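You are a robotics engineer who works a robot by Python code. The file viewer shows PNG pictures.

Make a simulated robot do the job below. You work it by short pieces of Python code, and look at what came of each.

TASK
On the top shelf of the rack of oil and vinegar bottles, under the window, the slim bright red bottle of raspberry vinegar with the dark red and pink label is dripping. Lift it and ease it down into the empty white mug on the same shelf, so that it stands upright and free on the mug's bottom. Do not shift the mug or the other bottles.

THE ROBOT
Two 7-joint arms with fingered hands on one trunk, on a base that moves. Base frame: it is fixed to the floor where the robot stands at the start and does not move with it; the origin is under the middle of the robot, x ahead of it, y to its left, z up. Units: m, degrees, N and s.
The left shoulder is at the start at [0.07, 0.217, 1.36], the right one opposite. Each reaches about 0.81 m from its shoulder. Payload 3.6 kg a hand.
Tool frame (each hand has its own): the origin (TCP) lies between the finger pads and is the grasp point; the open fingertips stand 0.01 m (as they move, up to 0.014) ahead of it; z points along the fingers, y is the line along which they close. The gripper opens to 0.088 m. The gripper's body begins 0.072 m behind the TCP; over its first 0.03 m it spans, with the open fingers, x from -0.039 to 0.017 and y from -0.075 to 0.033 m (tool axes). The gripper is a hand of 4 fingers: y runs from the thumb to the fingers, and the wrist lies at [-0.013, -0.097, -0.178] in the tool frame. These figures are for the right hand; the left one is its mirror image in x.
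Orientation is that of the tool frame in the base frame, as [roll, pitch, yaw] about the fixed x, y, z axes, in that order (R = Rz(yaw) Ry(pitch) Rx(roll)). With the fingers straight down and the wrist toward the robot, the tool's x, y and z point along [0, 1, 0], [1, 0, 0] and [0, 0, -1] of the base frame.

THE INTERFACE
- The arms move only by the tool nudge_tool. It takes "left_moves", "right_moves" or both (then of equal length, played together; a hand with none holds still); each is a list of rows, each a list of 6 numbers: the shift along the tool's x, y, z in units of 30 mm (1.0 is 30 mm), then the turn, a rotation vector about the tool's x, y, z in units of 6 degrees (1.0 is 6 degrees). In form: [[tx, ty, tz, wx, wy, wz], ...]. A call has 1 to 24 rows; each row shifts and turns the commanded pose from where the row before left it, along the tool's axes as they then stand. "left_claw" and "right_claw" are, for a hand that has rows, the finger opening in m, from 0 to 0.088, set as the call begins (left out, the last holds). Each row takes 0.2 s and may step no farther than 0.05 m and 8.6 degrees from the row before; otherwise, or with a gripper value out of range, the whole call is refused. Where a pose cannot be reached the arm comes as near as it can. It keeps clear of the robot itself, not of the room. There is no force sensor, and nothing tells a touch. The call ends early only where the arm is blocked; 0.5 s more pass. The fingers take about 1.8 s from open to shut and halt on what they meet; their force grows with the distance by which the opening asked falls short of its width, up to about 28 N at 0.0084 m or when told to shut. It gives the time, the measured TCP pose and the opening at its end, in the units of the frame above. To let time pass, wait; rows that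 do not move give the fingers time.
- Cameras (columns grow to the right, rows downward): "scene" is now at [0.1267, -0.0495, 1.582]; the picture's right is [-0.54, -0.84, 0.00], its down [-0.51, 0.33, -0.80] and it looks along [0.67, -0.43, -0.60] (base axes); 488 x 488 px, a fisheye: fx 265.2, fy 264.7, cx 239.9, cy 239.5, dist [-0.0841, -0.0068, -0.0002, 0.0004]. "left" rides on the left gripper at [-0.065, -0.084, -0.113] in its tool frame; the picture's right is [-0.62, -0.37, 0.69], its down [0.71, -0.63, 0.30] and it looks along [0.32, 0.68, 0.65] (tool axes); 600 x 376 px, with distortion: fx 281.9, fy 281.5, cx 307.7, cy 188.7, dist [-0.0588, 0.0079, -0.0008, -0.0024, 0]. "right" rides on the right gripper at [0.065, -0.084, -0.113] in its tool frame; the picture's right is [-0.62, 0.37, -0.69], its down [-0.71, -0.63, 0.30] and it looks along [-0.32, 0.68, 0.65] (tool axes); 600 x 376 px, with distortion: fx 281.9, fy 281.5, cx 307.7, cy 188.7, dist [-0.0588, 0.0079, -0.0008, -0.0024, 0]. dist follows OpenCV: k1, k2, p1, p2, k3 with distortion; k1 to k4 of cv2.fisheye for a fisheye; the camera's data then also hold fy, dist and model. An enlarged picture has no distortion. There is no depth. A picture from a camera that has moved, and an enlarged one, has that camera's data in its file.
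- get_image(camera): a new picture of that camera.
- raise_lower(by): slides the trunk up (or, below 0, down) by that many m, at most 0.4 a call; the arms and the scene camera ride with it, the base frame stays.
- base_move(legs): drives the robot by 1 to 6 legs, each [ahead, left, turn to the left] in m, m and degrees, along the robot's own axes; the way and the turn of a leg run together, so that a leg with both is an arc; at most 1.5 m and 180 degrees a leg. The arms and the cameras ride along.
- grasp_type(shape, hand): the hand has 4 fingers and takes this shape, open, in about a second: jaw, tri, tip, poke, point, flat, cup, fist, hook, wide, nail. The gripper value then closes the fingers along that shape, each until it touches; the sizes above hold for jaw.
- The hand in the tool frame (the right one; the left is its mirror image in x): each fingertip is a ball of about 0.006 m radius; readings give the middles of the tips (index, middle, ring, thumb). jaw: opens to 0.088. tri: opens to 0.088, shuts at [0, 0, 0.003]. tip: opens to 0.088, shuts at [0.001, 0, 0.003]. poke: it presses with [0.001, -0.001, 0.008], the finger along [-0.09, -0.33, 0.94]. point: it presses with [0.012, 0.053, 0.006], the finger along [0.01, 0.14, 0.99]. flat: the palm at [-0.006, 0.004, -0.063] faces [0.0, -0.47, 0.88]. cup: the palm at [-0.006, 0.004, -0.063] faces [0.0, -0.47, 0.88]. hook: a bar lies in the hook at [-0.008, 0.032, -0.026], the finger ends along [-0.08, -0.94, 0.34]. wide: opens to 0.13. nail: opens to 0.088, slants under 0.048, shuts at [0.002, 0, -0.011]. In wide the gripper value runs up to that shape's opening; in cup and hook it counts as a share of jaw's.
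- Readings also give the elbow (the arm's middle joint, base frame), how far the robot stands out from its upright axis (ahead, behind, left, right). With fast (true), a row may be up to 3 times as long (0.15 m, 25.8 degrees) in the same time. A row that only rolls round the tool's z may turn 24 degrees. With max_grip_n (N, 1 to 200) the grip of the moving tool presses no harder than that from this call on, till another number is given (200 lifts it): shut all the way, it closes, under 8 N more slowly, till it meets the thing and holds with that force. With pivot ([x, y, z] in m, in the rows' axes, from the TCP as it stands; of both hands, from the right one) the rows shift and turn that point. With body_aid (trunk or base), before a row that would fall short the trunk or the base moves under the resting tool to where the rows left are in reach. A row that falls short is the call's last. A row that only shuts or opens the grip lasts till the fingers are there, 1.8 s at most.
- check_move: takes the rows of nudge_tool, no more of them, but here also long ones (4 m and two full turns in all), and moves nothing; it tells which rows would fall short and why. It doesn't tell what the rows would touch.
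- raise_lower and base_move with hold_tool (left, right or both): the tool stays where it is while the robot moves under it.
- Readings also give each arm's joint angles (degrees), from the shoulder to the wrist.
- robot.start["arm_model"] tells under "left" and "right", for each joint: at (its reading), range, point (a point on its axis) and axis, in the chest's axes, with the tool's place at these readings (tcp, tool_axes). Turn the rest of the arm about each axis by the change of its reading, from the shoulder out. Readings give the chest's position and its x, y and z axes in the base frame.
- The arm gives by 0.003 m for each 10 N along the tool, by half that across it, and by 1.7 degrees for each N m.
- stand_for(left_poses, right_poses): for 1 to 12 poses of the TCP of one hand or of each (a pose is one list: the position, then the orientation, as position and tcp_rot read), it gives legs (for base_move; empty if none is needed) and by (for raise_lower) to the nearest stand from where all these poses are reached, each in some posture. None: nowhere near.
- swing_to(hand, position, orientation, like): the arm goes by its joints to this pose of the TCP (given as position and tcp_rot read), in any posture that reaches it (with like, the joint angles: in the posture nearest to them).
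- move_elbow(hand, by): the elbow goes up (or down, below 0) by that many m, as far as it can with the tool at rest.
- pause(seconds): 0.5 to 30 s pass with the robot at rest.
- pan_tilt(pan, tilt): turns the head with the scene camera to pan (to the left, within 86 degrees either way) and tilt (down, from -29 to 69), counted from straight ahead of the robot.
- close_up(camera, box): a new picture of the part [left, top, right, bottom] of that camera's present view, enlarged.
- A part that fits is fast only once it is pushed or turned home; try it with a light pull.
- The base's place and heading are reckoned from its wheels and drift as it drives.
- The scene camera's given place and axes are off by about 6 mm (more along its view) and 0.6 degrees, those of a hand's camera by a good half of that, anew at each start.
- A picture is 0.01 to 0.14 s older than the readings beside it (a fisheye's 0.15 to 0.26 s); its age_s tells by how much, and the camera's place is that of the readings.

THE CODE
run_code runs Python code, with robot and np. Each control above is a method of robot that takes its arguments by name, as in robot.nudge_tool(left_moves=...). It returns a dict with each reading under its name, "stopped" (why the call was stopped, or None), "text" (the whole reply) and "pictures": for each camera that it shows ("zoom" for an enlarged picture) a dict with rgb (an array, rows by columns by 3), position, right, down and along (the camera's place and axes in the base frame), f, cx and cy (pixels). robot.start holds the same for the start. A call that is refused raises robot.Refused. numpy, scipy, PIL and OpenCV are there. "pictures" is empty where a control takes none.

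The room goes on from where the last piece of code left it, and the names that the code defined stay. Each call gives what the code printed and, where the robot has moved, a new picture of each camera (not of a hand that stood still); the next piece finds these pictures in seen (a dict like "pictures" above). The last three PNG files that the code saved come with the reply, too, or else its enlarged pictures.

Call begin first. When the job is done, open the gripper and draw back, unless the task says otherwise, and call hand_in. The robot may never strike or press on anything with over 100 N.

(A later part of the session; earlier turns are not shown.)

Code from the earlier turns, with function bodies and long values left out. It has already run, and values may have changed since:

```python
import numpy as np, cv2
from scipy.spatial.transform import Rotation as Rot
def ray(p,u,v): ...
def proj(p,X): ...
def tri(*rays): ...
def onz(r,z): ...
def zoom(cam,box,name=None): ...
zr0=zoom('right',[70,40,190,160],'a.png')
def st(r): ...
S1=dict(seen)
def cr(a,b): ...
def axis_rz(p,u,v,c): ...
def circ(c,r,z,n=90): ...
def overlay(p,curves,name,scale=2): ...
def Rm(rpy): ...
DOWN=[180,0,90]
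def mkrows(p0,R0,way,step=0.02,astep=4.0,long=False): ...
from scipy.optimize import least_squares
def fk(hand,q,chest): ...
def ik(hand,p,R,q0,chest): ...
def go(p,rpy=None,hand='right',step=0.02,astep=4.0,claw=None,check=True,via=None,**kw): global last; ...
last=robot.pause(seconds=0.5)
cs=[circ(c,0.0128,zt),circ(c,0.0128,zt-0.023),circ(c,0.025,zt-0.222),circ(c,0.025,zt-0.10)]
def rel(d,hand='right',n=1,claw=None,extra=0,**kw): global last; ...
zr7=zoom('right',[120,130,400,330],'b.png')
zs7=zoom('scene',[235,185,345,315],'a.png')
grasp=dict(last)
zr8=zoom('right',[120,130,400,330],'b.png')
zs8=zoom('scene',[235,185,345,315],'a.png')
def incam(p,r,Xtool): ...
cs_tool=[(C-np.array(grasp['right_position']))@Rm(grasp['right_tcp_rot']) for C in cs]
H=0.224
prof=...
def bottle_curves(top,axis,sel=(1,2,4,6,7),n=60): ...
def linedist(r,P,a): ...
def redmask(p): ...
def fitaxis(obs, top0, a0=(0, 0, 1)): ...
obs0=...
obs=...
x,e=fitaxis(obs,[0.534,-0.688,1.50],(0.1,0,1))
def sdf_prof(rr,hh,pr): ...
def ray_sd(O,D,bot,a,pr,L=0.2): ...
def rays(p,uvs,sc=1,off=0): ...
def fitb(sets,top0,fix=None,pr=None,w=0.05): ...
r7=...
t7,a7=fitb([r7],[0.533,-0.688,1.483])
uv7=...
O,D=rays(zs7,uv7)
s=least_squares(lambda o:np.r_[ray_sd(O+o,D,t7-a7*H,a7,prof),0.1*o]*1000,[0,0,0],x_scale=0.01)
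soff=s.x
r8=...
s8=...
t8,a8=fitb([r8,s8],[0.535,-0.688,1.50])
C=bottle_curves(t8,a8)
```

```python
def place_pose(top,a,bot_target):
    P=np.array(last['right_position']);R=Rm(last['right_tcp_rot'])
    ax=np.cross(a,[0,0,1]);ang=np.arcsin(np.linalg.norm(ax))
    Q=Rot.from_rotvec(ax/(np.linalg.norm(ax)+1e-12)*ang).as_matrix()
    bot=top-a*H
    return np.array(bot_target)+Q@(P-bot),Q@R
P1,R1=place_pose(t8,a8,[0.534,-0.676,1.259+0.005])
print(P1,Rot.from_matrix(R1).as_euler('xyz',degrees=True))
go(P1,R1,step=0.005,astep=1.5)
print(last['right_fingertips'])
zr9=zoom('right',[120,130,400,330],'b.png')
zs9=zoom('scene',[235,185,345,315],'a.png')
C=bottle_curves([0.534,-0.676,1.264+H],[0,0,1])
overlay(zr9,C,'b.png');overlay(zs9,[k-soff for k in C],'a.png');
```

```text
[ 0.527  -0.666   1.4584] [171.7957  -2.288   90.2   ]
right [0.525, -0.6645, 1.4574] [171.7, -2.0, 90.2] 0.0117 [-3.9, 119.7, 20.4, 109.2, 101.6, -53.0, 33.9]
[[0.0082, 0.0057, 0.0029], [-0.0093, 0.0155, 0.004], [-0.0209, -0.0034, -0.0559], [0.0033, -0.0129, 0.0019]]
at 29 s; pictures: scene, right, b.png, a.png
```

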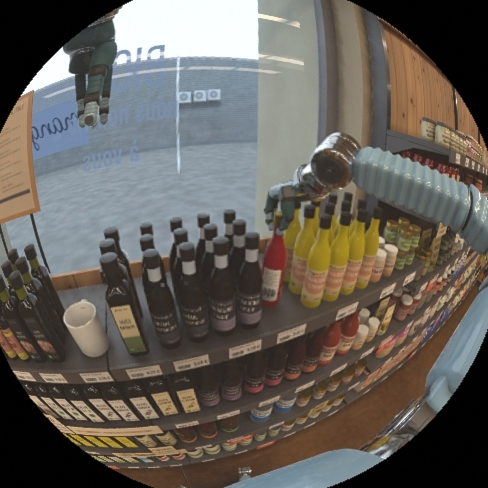

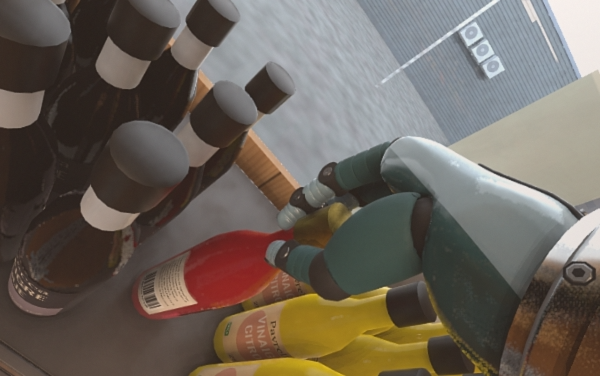

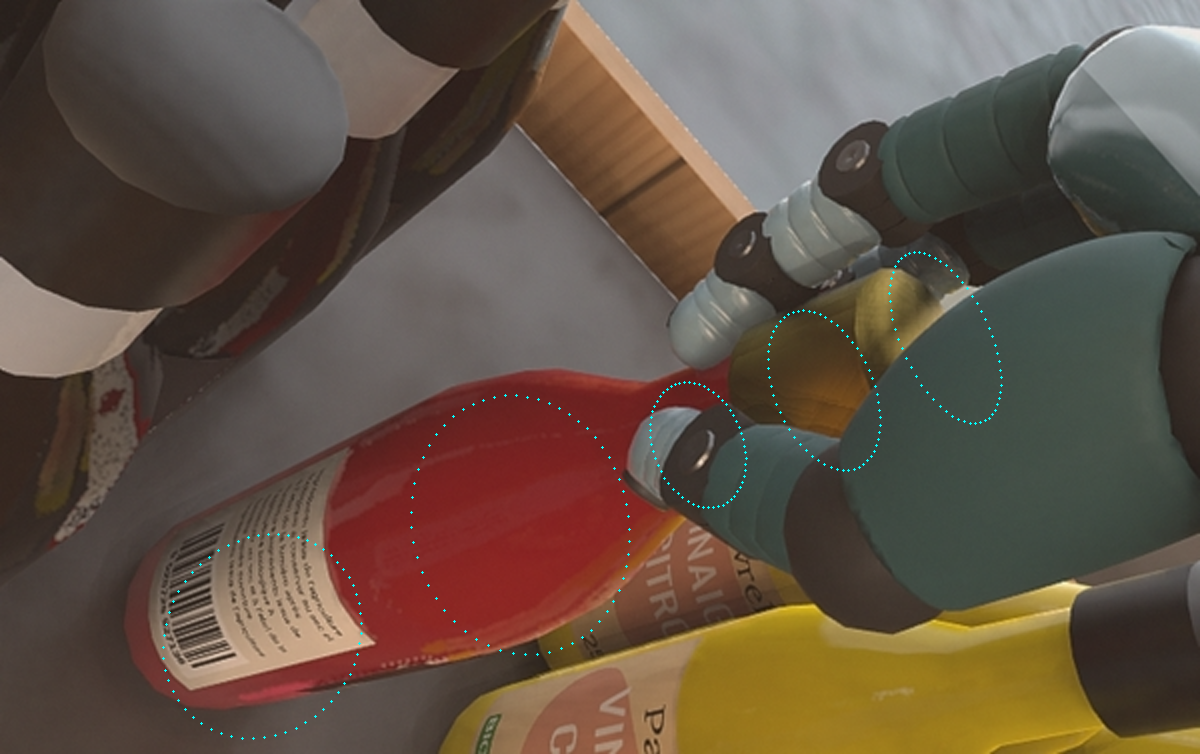

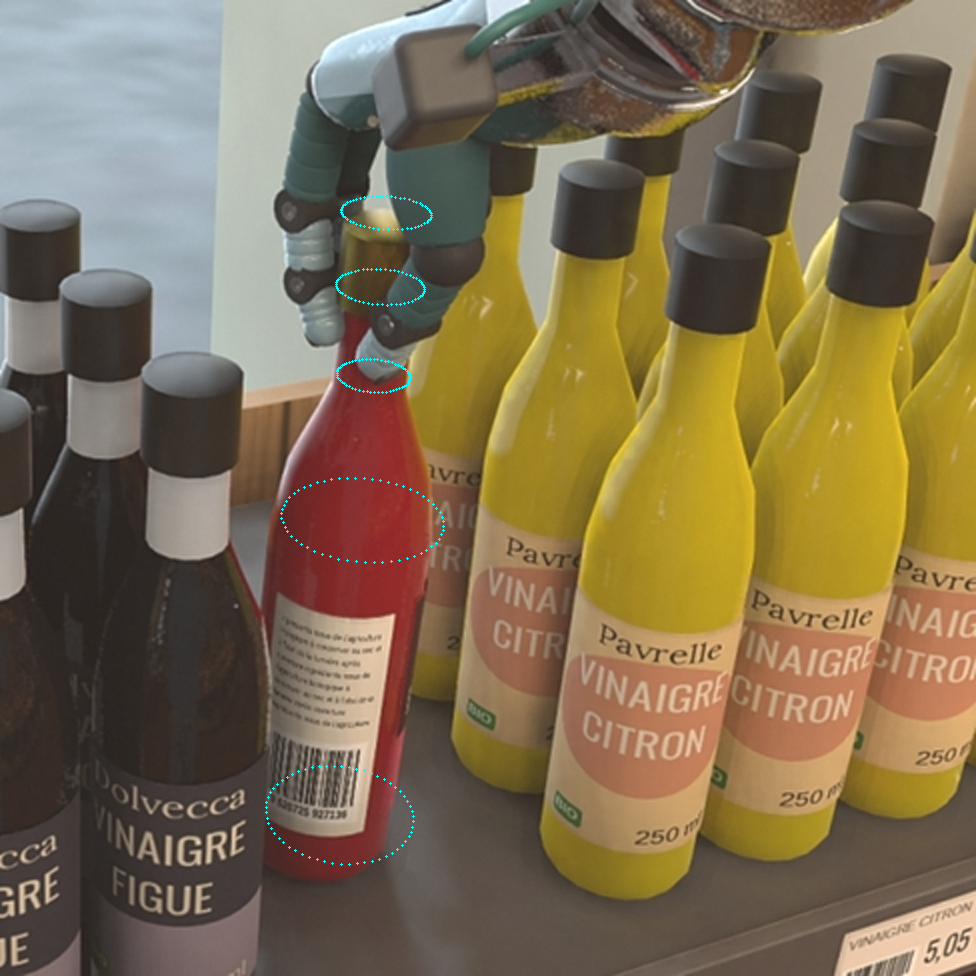

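```python
r9=rays(zr9,[(126,615),(135,570),(165,535),(140,670),(180,702),(225,708),(320,692),(440,670),(540,637),(620,580),(250,487),(350,438),(450,390),(550,369),(642,381),(840,289),(898,268)],2)
s9=rays(zs9,[(272,520),(290,460),(336,370),(428,530),(412,660),(391,840),(330,882),(280,873),(372,868),(341,240),(338,290),(420,455),(385,211)],2,soff)
t9,a9=fitb([r9],[0.53,-0.673,1.485])
t9,a9=fitb([r9,s9],[0.53,-0.673,1.485])
C=bottle_curves(t9,a9)
overlay(zr9,C,'b.png');overlay(zs9,[k-soff for k in C],'a.png');
```

```text
top [ 0.5255 -0.6722  1.4887] tilt deg [-2.3219 -2.0718] bottom [ 0.5346 -0.6642  1.265 ] res [-0.1  0.5 -0.1 -0.1 -0.2 -0.4  0.4  1.   0.  -0.8 -0.1 -0.3 -0.5  0.7
  0.2 -0.  -0.1 -0.2  0.   0.2]
top [ 0.53   -0.6747  1.485 ] tilt deg [-1.2057 -2.5373] bottom [ 0.5347 -0.6648  1.2613] res [-0.3  0.6  0.3 -0.6 -0.9 -0.9  0.3  1.3  0.4 -0.4  0.7  0.4  0.2  1.1
  0.4  0.2  0.3 -0.9 -0.1 -0.8 -0.3  0.1  2.5  0.3 -0.2  1.4  0.2 -0.6
  0.   0.1  0.  -0.1  0. ]
at 29 s; pictures: b.png, a.png
```

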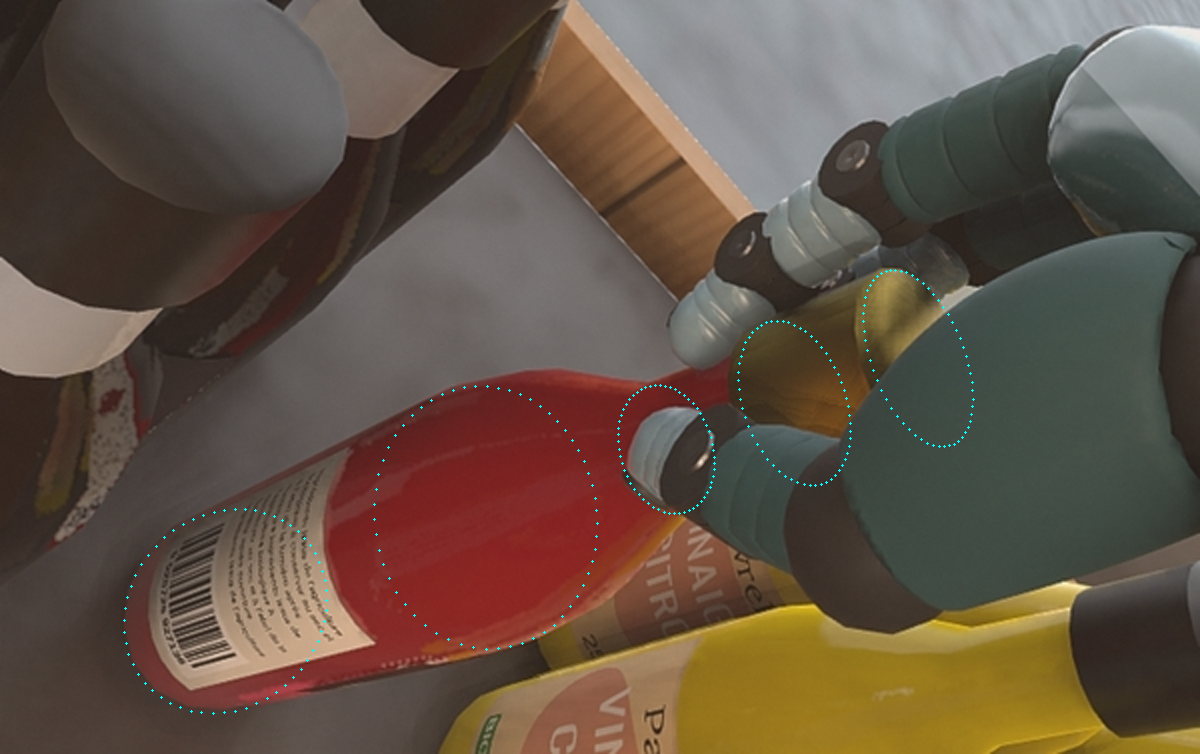

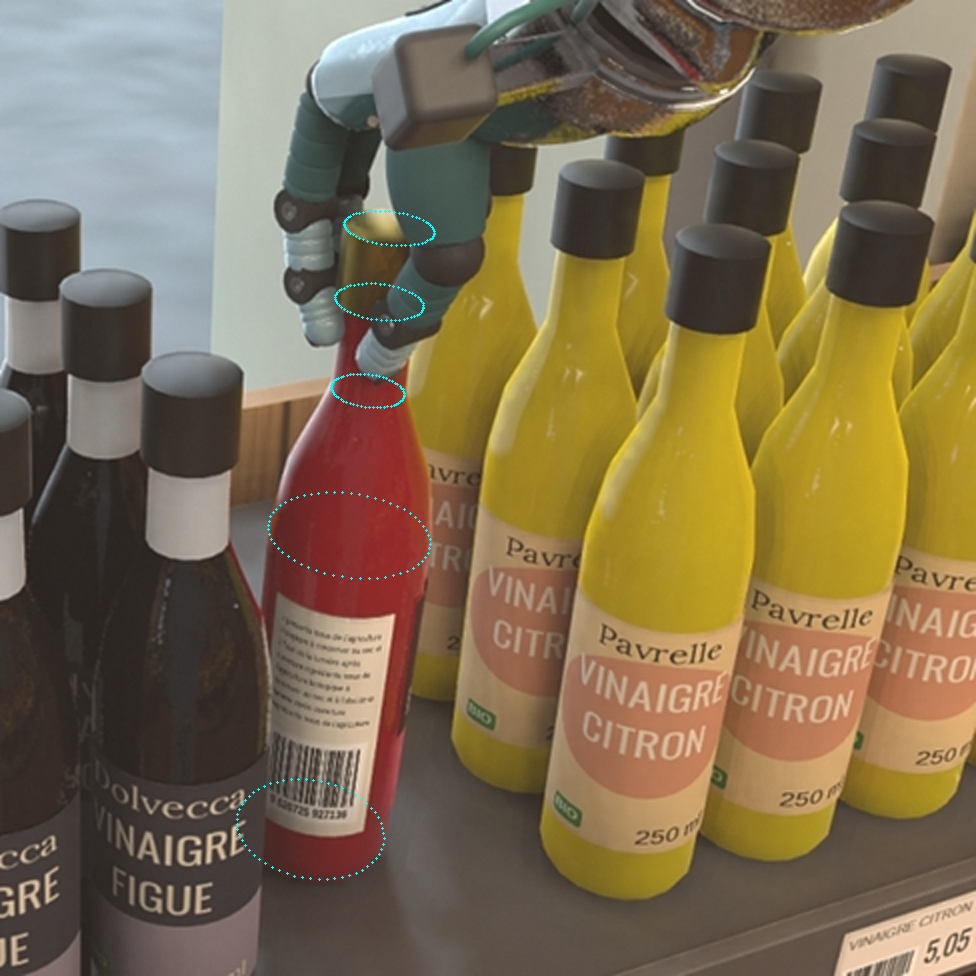

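```python
rel([0,0,-0.0025],n=2,extra=1)
rel([0.003,0.008,-0.001],n=3,extra=1,max_grip_n=8)
rel([0,0,0],n=1,claw=0.028,extra=4)
rel([0,0,0],n=1,claw=0.055,extra=6)
zr10=zoom('right',[120,130,400,330],'b.png')
zs10=zoom('scene',[235,185,345,315],'a.png')
C=bottle_curves([0.5347,-0.6648,1.259+H],[0,0,1])
overlay(zr10,C,'b.png');overlay(zs10,[k-soff for k in C],'a.png');
```

```text
None [0.5265, -0.6677, 1.4564] [171.9, -2.0, 90.2] 0.0117 [[0.0082, 0.0057, 0.0029], [-0.0093, 0.0155, 0.004], [-0.0209, -0.0034, -0.0559], [0.0033, -0.0129, 0.0019]]
None [0.5276, -0.659, 1.4572] [171.8, -2.1, 90.1] 0.0171 [[0.0073, 0.0083, 0.0022], [-0.0078, 0.0162, 0.0035], [-0.0209, -0.0034, -0.0559], [-0.0009, -0.0163, 0.001]]
None [0.5285, -0.6577, 1.4565] [171.7, -2.0, 90.2] 0.0274 [[0.0069, 0.0131, 0.0017], [-0.008, 0.0217, 0.0018], [-0.0209, -0.0034, -0.0559], [-0.001, -0.0199, 0.0017]]
None [0.5287, -0.6585, 1.4563] [171.7, -2.0, 90.2] 0.0527 [[0.0076, 0.033, 0.0035], [-0.0075, 0.0329, 0.0031], [-0.0209, -0.006, -0.0462], [-0.0001, -0.0341, 0.0017]]
at 36 s; pictures: scene, right, b.png, a.png
```

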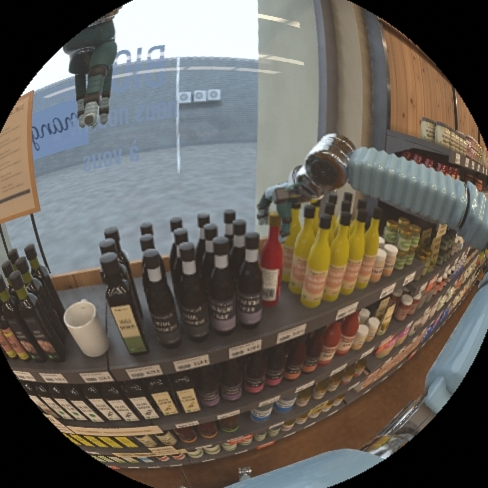

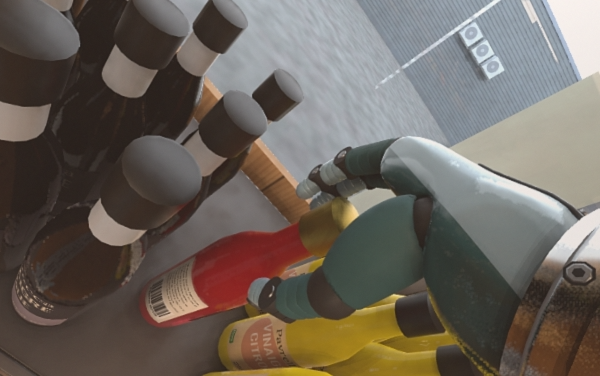

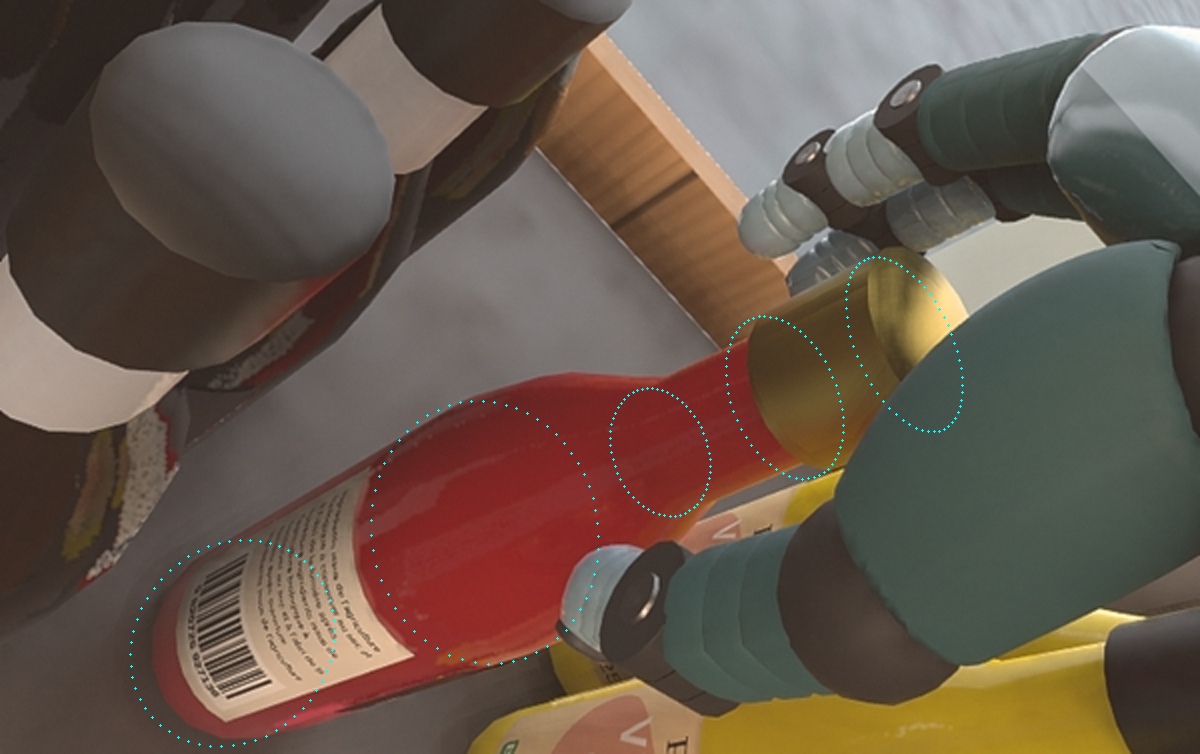

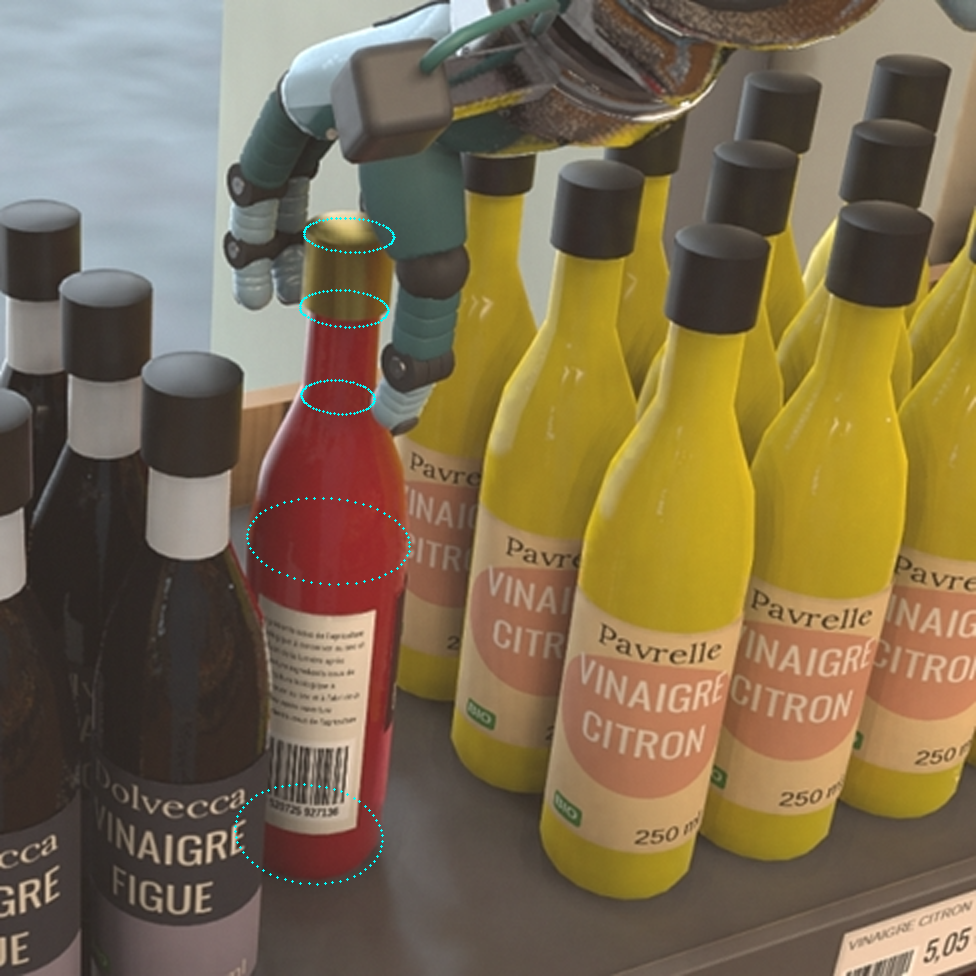

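```python
go([0.535,-0.666,1.455],DOWN,step=0.003,astep=1.5)
last=robot.pause(seconds=0.5)
print(last['right_position'],last['right_tcp_rot'])
zr11=zoom('right',[120,130,400,330],'b.png')
zs11=zoom('scene',[235,185,345,315],'a.png')
def contour_pts(p,region,step=12):
    m=redmask(p).astype(np.uint8)
    m=cv2.morphologyEx(m,cv2.MORPH_CLOSE,np.ones((3,3),np.uint8))
    cn=max(cv2.findContours(m,cv2.RETR_EXTERNAL,cv2.CHAIN_APPROX_NONE)[0],key=len)[:,0]
    return [tuple(q) for q in cn[::step] if region(*q)]
C=bottle_curves([0.5355,-0.666,1.259+H],[0,0,1])
overlay(zr11,C,'b.png');overlay(zs11,[k-soff for k in C],'a.png');
```

```text
right [0.5348, -0.6669, 1.4546] [179.8, 0.1, 90.1] 0.0527 [-13.0, 126.6, 25.6, 100.4, 110.2, -58.0, 27.8]
[0.5344, -0.6669, 1.4549] [179.7, 0.1, 90.1]
at 38 s; pictures: scene, right, b.png, a.png
```

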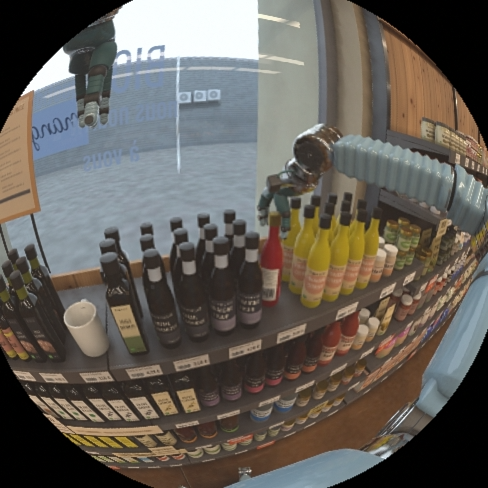

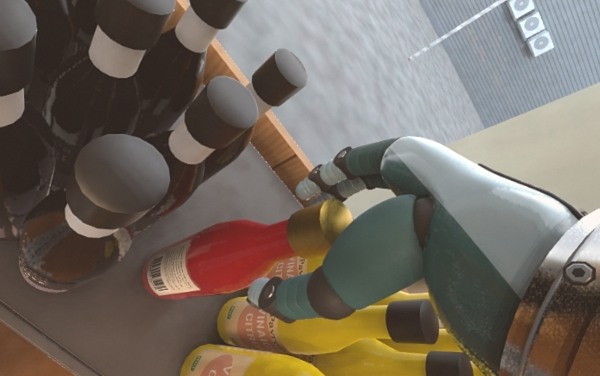

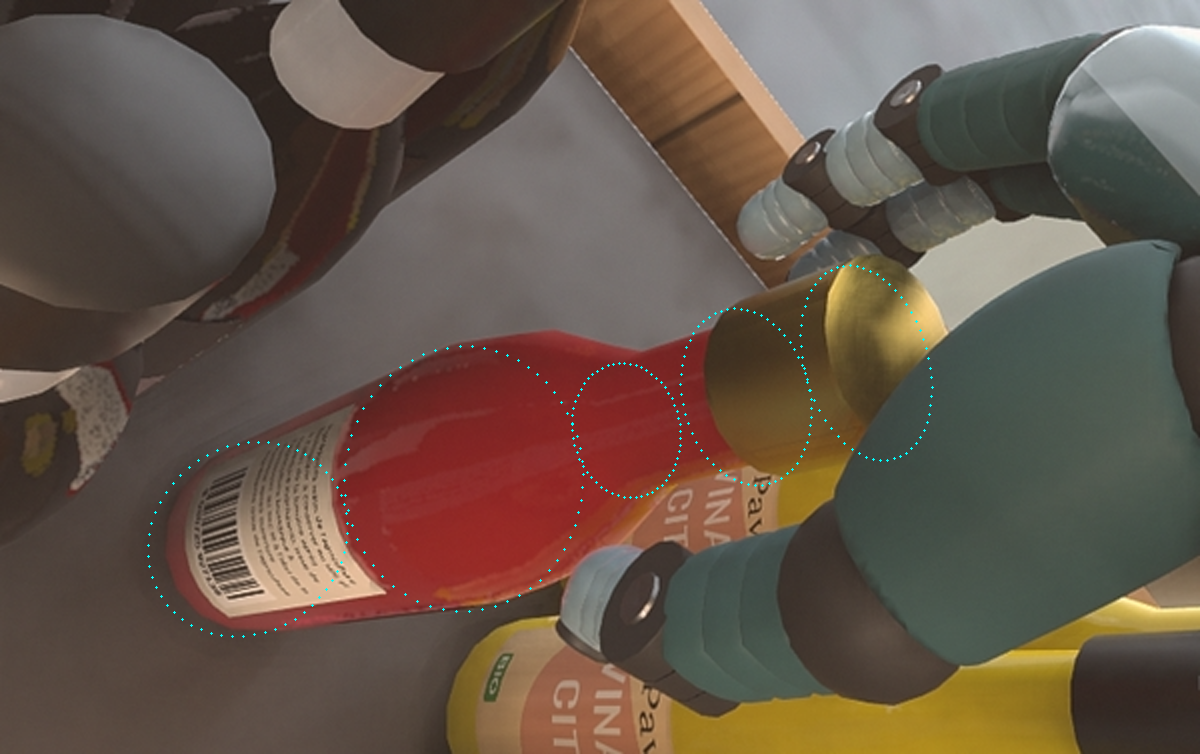

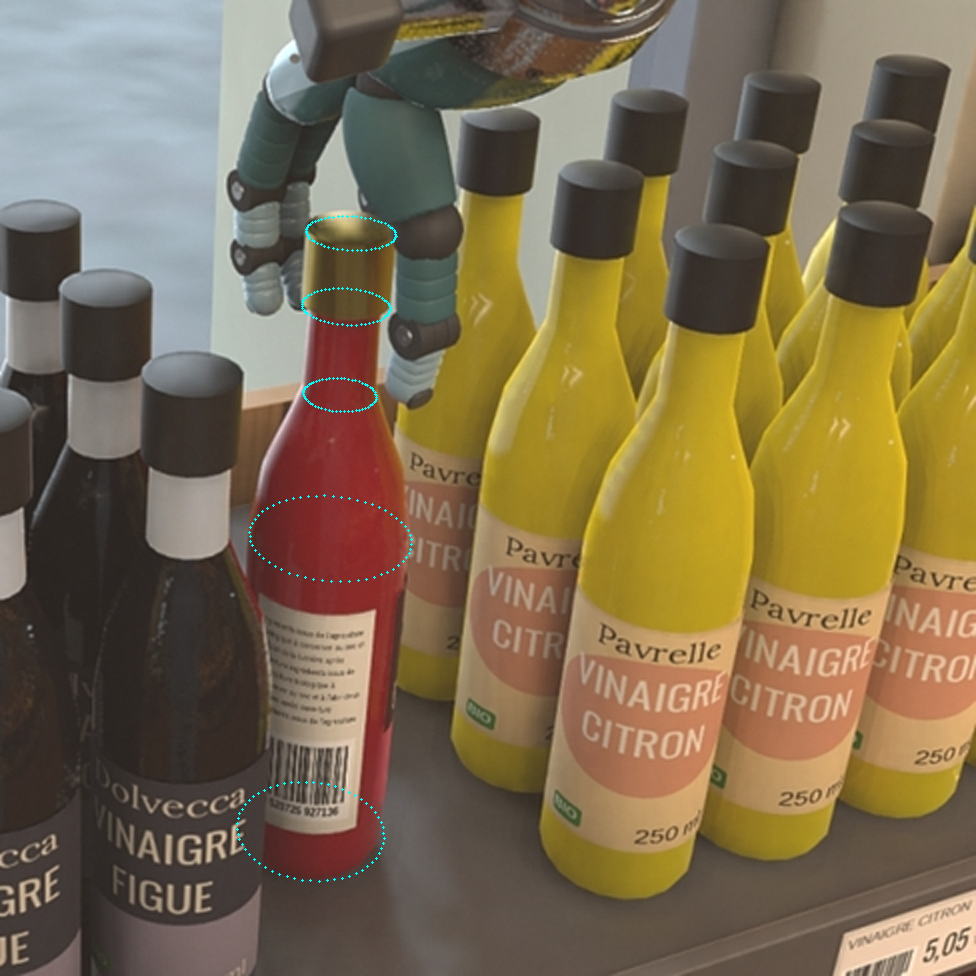

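```python
rel([0,0,0],n=1,claw=0.032,extra=4)
rel([0,0,0],n=1,claw=0.0,extra=10,max_grip_n=4)
rel([0,0,0],n=1,claw=0.0,extra=5,max_grip_n=10)
zr12=zoom('right',[120,130,400,330],'b.png')
```

```text
None [0.5346, -0.667, 1.4549] [179.7, 0.1, 90.1] 0.0329 [[0.0068, 0.0212, 0.0027], [-0.007, 0.0221, 0.0034], [-0.0219, -0.0053, -0.0456], [0.0001, -0.023, 0.0014]]
None [0.5349, -0.6668, 1.455] [179.7, 0.1, 90.1] 0.0192 [[0.0069, 0.0138, 0.0027], [-0.0066, 0.0146, 0.0039], [-0.0213, -0.0061, -0.0492], [0.0006, -0.0168, 0.0022]]
None [0.535, -0.6668, 1.4548] [179.7, 0.1, 90.1] 0.0179 [[0.0079, 0.0129, 0.0026], [-0.0076, 0.0135, 0.0031], [-0.0203, -0.0043, -0.0539], [0.0006, -0.0168, 0.0022]]
at 44 s; pictures: scene, right, b.png
```

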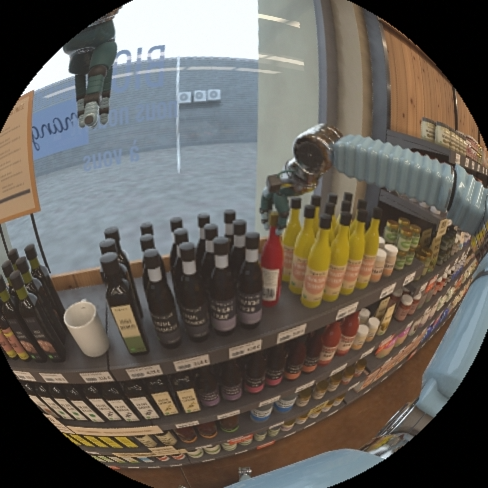

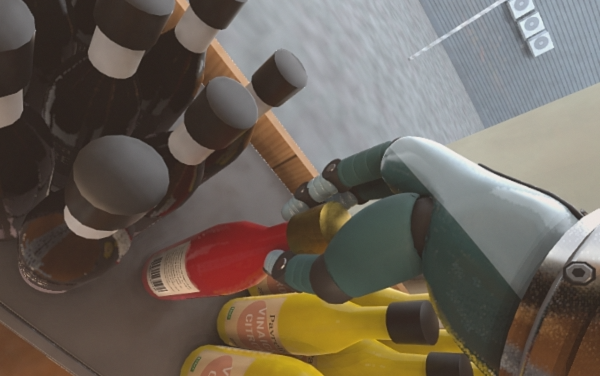

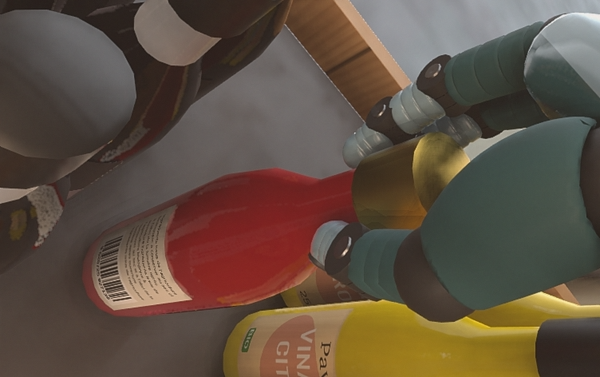

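```python
grasp=dict(last)
rel([0,0,0.008],n=4,extra=2)
zr13=zoom('right',[120,130,400,330],'a.png')
for i in range(3):
    last=robot.pause(seconds=2);print(last['right_position'],last['right_grip_width'],last['right_fingertips'])
zr14=zoom('right',[120,130,400,330],'b.png')
zs14=zoom('scene',[235,185,345,315],'c.png')
```

```text
None [0.5358, -0.6665, 1.4622] [179.9, 0.0, 90.0] 0.017 [[0.0079, 0.0129, 0.0026], [-0.0062, 0.0139, 0.0034], [-0.0203, -0.0039, -0.0552], [0.0006, -0.0168, 0.0022]]
[0.5358, -0.6663, 1.4624] 0.0173 [[0.0079, 0.0129, 0.0026], [-0.0083, 0.0137, 0.0029], [-0.0203, -0.0039, -0.0552], [0.0011, -0.0166, 0.0017]]
[0.5358, -0.6663, 1.4624] 0.0173 [[0.0079, 0.0129, 0.0026], [-0.0083, 0.0137, 0.0029], [-0.0203, -0.0039, -0.0552], [0.0011, -0.0166, 0.0017]]
[0.5357, -0.6663, 1.4624] 0.0174 [[0.0062, 0.0125, 0.002], [-0.0083, 0.0137, 0.0029], [-0.0203, -0.0039, -0.0552], [0.0001, -0.0172, 0.003]]
at 52 s; pictures: scene, right, a.png, b.png, c.png
```

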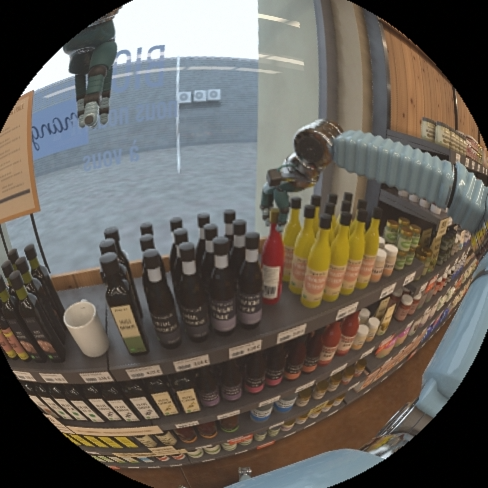

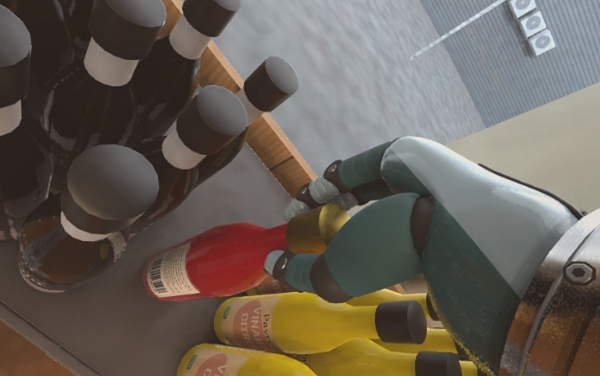

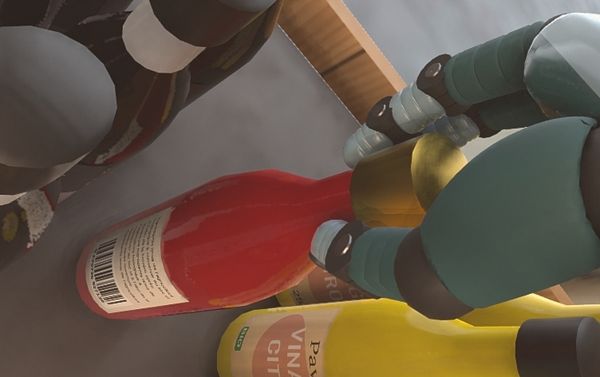

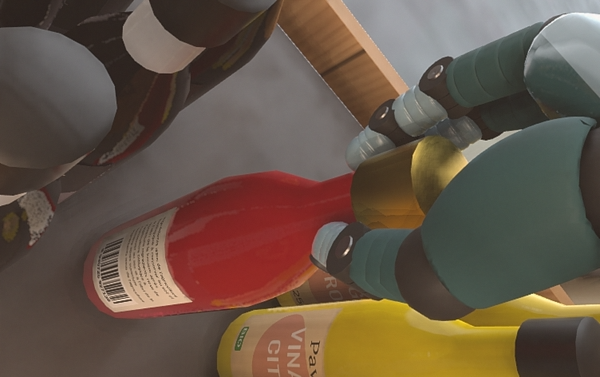

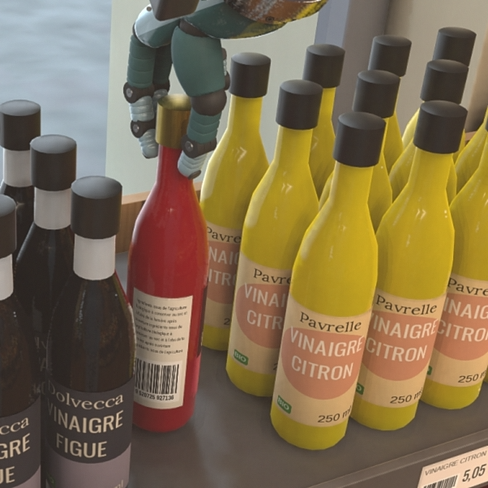

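```python
def smooth(d,T,hand='right',extra=1,**kw):
    global last
    n=int(round(T/0.2));s=np.linspace(0,1,n+1);s=(1-np.cos(np.pi*s))/2
    R=Rm(last[hand+'_tcp_rot'])
    rows=[[float(x) for x in list(R.T@np.array(d)*k/0.03)+[0,0,0]] for k in np.diff(s)]+[[0]*6]*extra
    c=robot.check_move(**{hand+'_moves':rows})['text']
    if 'would fall short' in c: print('NOT MOVED',c);return
    last=robot.nudge_tool(**{hand+'_moves':rows},**kw)
    print(last['stopped'],last['time_s'],last[hand+'_position'],last[hand+'_tcp_rot'],last[hand+'_grip_width'],last[hand+'_fingertips'],last[hand+'_joint angles'])
smooth([-0.03,-0.006,0.003],1.0)
smooth([0.03,0,0],1.0)
last=robot.pause(seconds=1)
print(last['right_fingertips'])
zr15=zoom('right',[120,130,400,330],'b.png')
zs15=zoom('scene',[235,185,345,315],'c.png')
```

```text
None 53.6 [0.504, -0.6728, 1.4658] [179.9, 0.0, 90.1] 0.017 [[0.0065, 0.0125, 0.0032], [-0.0083, 0.0137, 0.0029], [-0.0203, -0.0039, -0.0552], [0.0001, -0.0172, 0.003]] [-5.0, 121.9, 23.0, 105.4, 108.5, -62.5, 28.4]
None 55.0 [0.5345, -0.6729, 1.4665] [179.9, 0.0, 90.0] 0.0169 [[0.0065, 0.0125, 0.0032], [-0.0083, 0.0137, 0.0029], [-0.0203, -0.0039, -0.0552], [0.0001, -0.0172, 0.003]] [-12.7, 126.5, 26.6, 98.6, 111.3, -59.9, 26.1]
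[[0.0065, 0.0125, 0.0032], [-0.0083, 0.0137, 0.0029], [-0.0203, -0.0039, -0.0552], [0.0001, -0.0172, 0.003]]
at 56 s; pictures: scene, right, b.png, c.png
```

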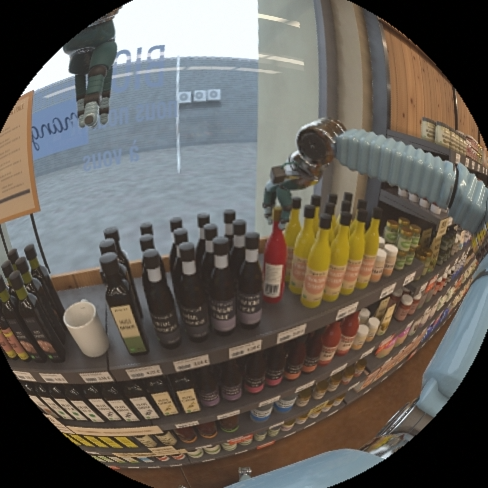

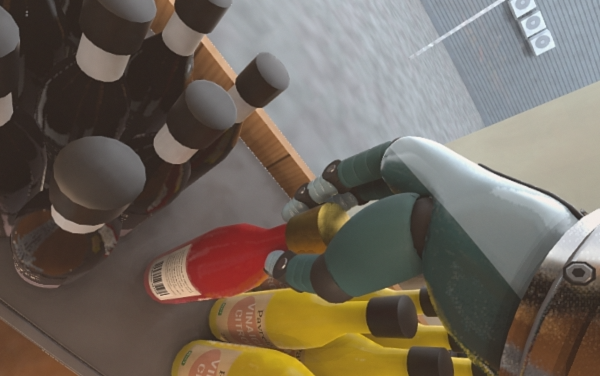

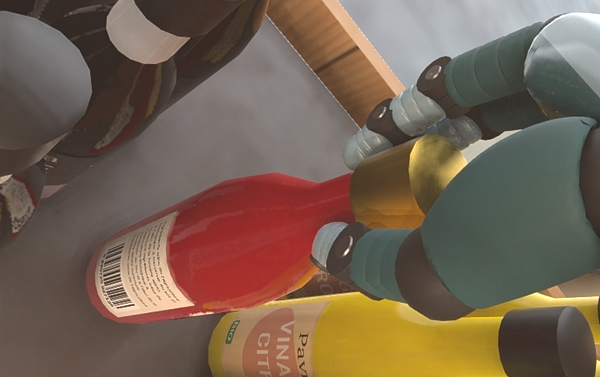

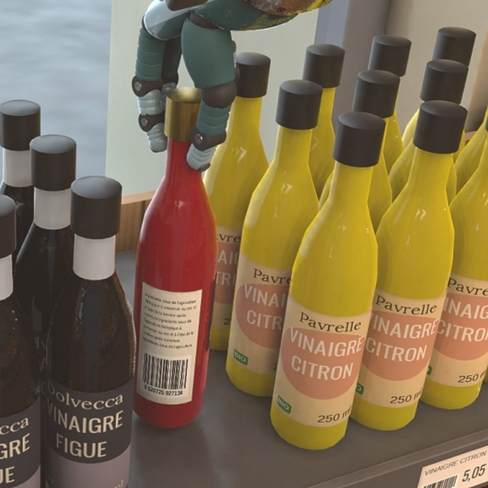

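```python
smooth([-0.02,0,0.135],3.0)
zr16=zoom('right',[120,130,400,330],'b.png')
smooth([-0.12,0,0.0],3.0)
zr17=zoom('right',[120,130,400,330],'c.png')
```

```text
None 59.3 [0.5166, -0.6734, 1.6011] [179.9, 0.0, 90.0] 0.0159 [[0.0065, 0.0125, 0.0032], [-0.0057, 0.0146, 0.0032], [-0.0203, -0.0039, -0.0552], [0.0006, -0.0168, 0.0031]] [-11.7, 135.2, 36.4, 79.2, 122.6, -76.3, 16.7]
None 62.5 [0.3949, -0.6713, 1.6007] [179.9, 0.0, 90.0] 0.0159 [[0.0065, 0.0125, 0.0032], [-0.0057, 0.0146, 0.0032], [-0.0203, -0.0039, -0.0552], [0.0006, -0.0168, 0.0031]] [13.9, 121.2, 29.9, 101.9, 118.6, -87.3, 25.3]
at 63 s; pictures: scene, right, b.png, c.png
```

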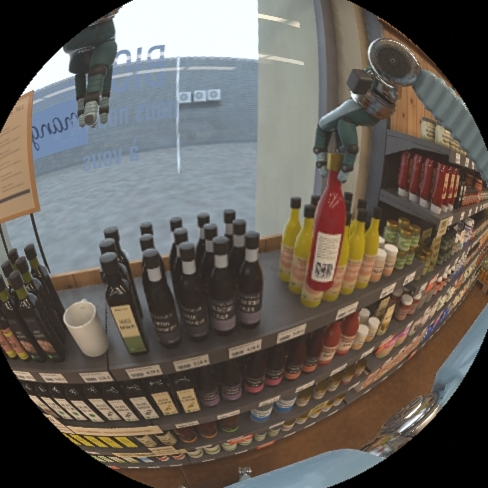

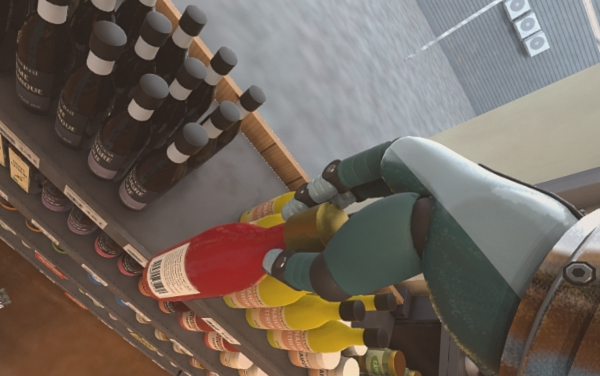

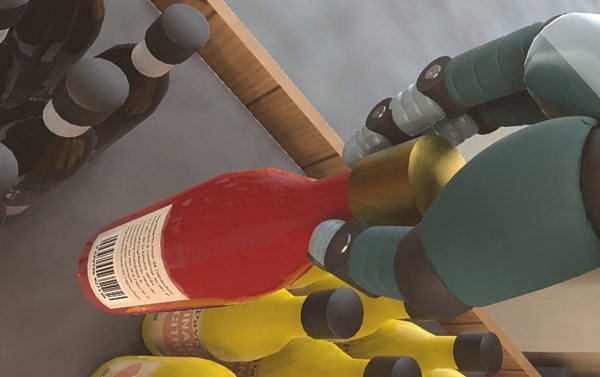

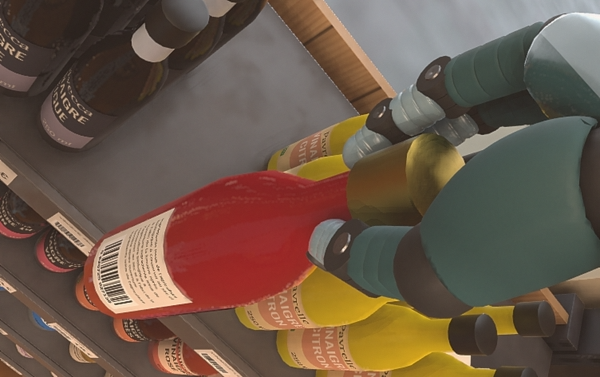

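```python
last=robot.base_move(legs=[[0,0.42,0]])
st(last)
robot.pan_tilt(pan=-35,tilt=30)
zr18=zoom('right',[60,60,400,330],'b.png')
```

```text
stopped : None
time_s : 69.1
right_position : [0.3927, -0.2423, 1.6022]
right_tcp_rot : [179.9, 0.1, 90.2]
right_grip_width : 0.016
right_fingertips : [[0.0078, 0.0129, 0.0037], [-0.0067, 0.0138, 0.0037], [-0.0203, -0.0039, -0.0552], [0.0006, -0.0168, 0.0031]]
right_joint angles : [13.9, 121.2, 30.0, 101.7, 118.6, -87.3, 25.2]
right_elbow : [0.0553, -0.3722, 1.5978]
left_position : [0.4064, 0.0622, 1.6902]
trunk travel left (down, up) : [-0.93, 0.01]
robot x, y, heading : [-0.0075, 0.0681, 0.2]
stands out : [0.475, 0.319, 0.372, 0.521]
at 70 s; pictures: scene, right, left, b.png
```

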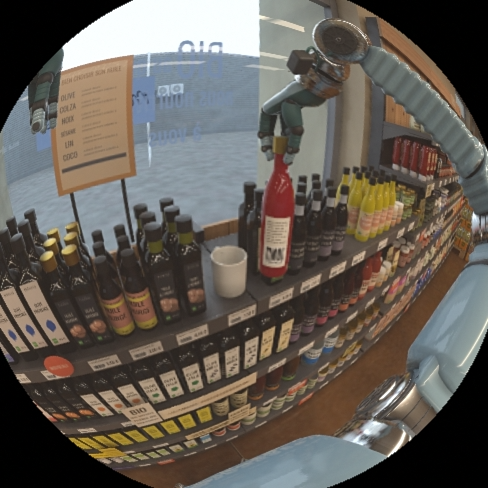

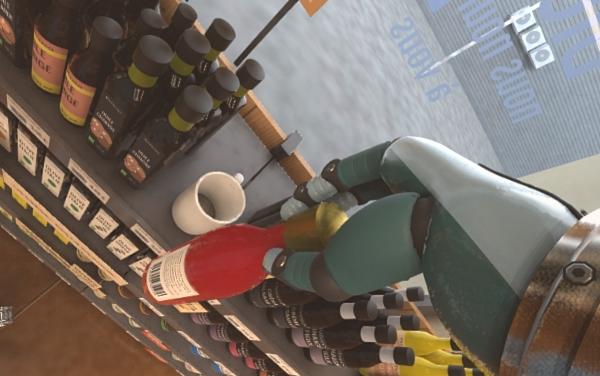

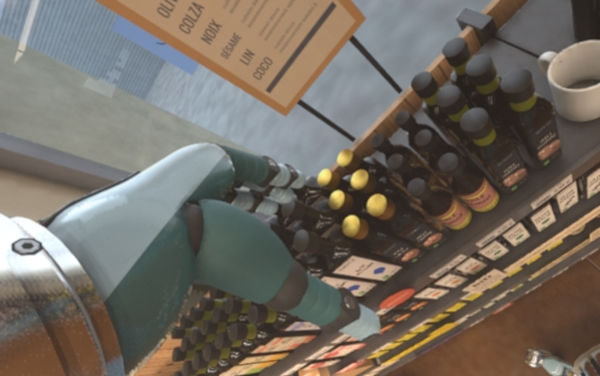

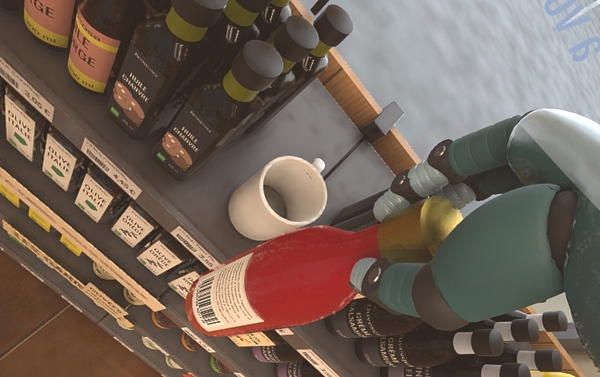

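```python
mr1=zoom('right',[160,160,260,245],'a.png')
ml1=zoom('left',[490,30,600,130],'b.png')
ms1=zoom('scene',[175,135,325,305],'c.png')
```

```text
at 70 s; pictures: a.png, b.png, c.png
```

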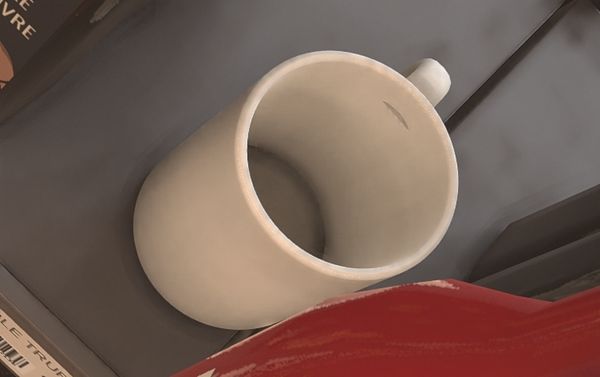

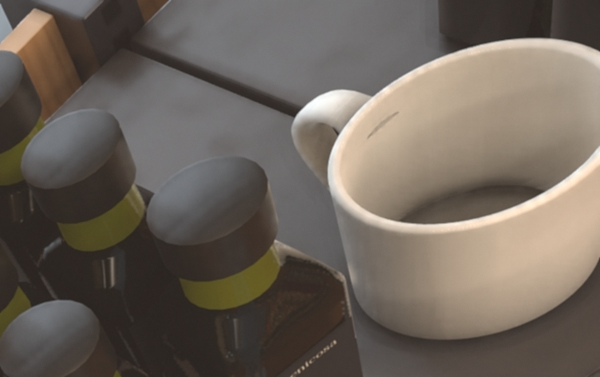

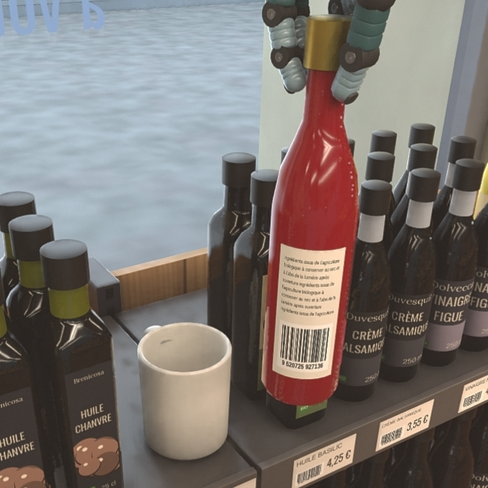

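```python
def fitrim(sets,x0=(0.535,-0.24,1.36,0.039),fixz=None,fixr=None):
    O=np.vstack([s[0] for s in sets]);D=np.vstack([s[1] for s in sets])
    def f(x):
        X=O+D*((x[2]-O[:,2])/D[:,2])[:,None]
        e=list(np.linalg.norm(X[:,:2]-x[:2],axis=1)-x[3])
        if fixz: e.append(10*(x[2]-fixz))
        if fixr: e.append(10*(x[3]-fixr))
        return np.array(e)*1000
    s=least_squares(f,x0,x_scale=0.01);print(s.x,np.abs(s.fun).max().round(1));return s.x
Mr=rays(mr1,[(330,50),(270,69),(243,105),(235,150),(250,205),(290,255),(355,279),(420,260),(450,220),(458,180),(445,125),(400,75)])
Ml=rays(ml1,[(328,175),(345,210),(385,230),(430,235),(500,222),(560,193),(340,133),(380,92),(450,53),(530,38),(590,48)])
Ms=rays(ms1,[(137,350),(150,332),(185,323),(220,334),(231,354),(215,374),(183,378),(150,369)],1,soff)
m=fitrim([Mr,Ml]);fitrim([Mr,Ms]);fitrim([Mr,Ml,Ms])
for zz in (1.35,1.355,1.36,1.365): fitrim([Mr],fixz=zz)
print('mark',tri(ray(mr1,397,115),ray(ml1,382,125)))
cs=[circ(m[:2],m[3],m[2]),circ(m[:2],m[3]-0.004,m[2]),circ(m[:2],m[3]-0.002,1.262)]
overlay(mr1,cs,'a.png');overlay(ml1,cs,'b.png');
print('hemp',tri(ray(ml1,210,197),ray(zr18,262,60)),tri(ray(ms1,64,246),ray(zr18,262,60)))
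print('basil',tri(ray(S1['left'],351,208),ray(zr0,547,216)))
```

```text
[ 0.5371 -0.2454  1.353   0.0401] 1.7
[ 0.5386 -0.2468  1.3509  0.0407] 4.4
[ 0.5374 -0.2462  1.3517  0.0405] 4.3
[ 0.54   -0.2462  1.35    0.0405] 0.7
[ 0.5368 -0.2454  1.355   0.04  ] 0.6
[ 0.5337 -0.2445  1.36    0.0394] 0.6
[ 0.5305 -0.2436  1.365   0.0389] 0.6
mark (array([ 0.5718, -0.2479,  1.3401]), [0.0010016335832322364, 0.00100163358323229])
hemp (array([ 0.517 , -0.1402,  1.481 ]), [0.00032396341187322913, 0.0003239634118731348]) (array([ 0.5199, -0.1386,  1.4793]), [0.0016950185761077932, 0.0016950185761076904])
basil (array([ 0.5237, -0.3399,  1.4607]), [0.0010230904915150476, 0.0010230904915151824])
at 70 s; pictures: a.png, b.png
```

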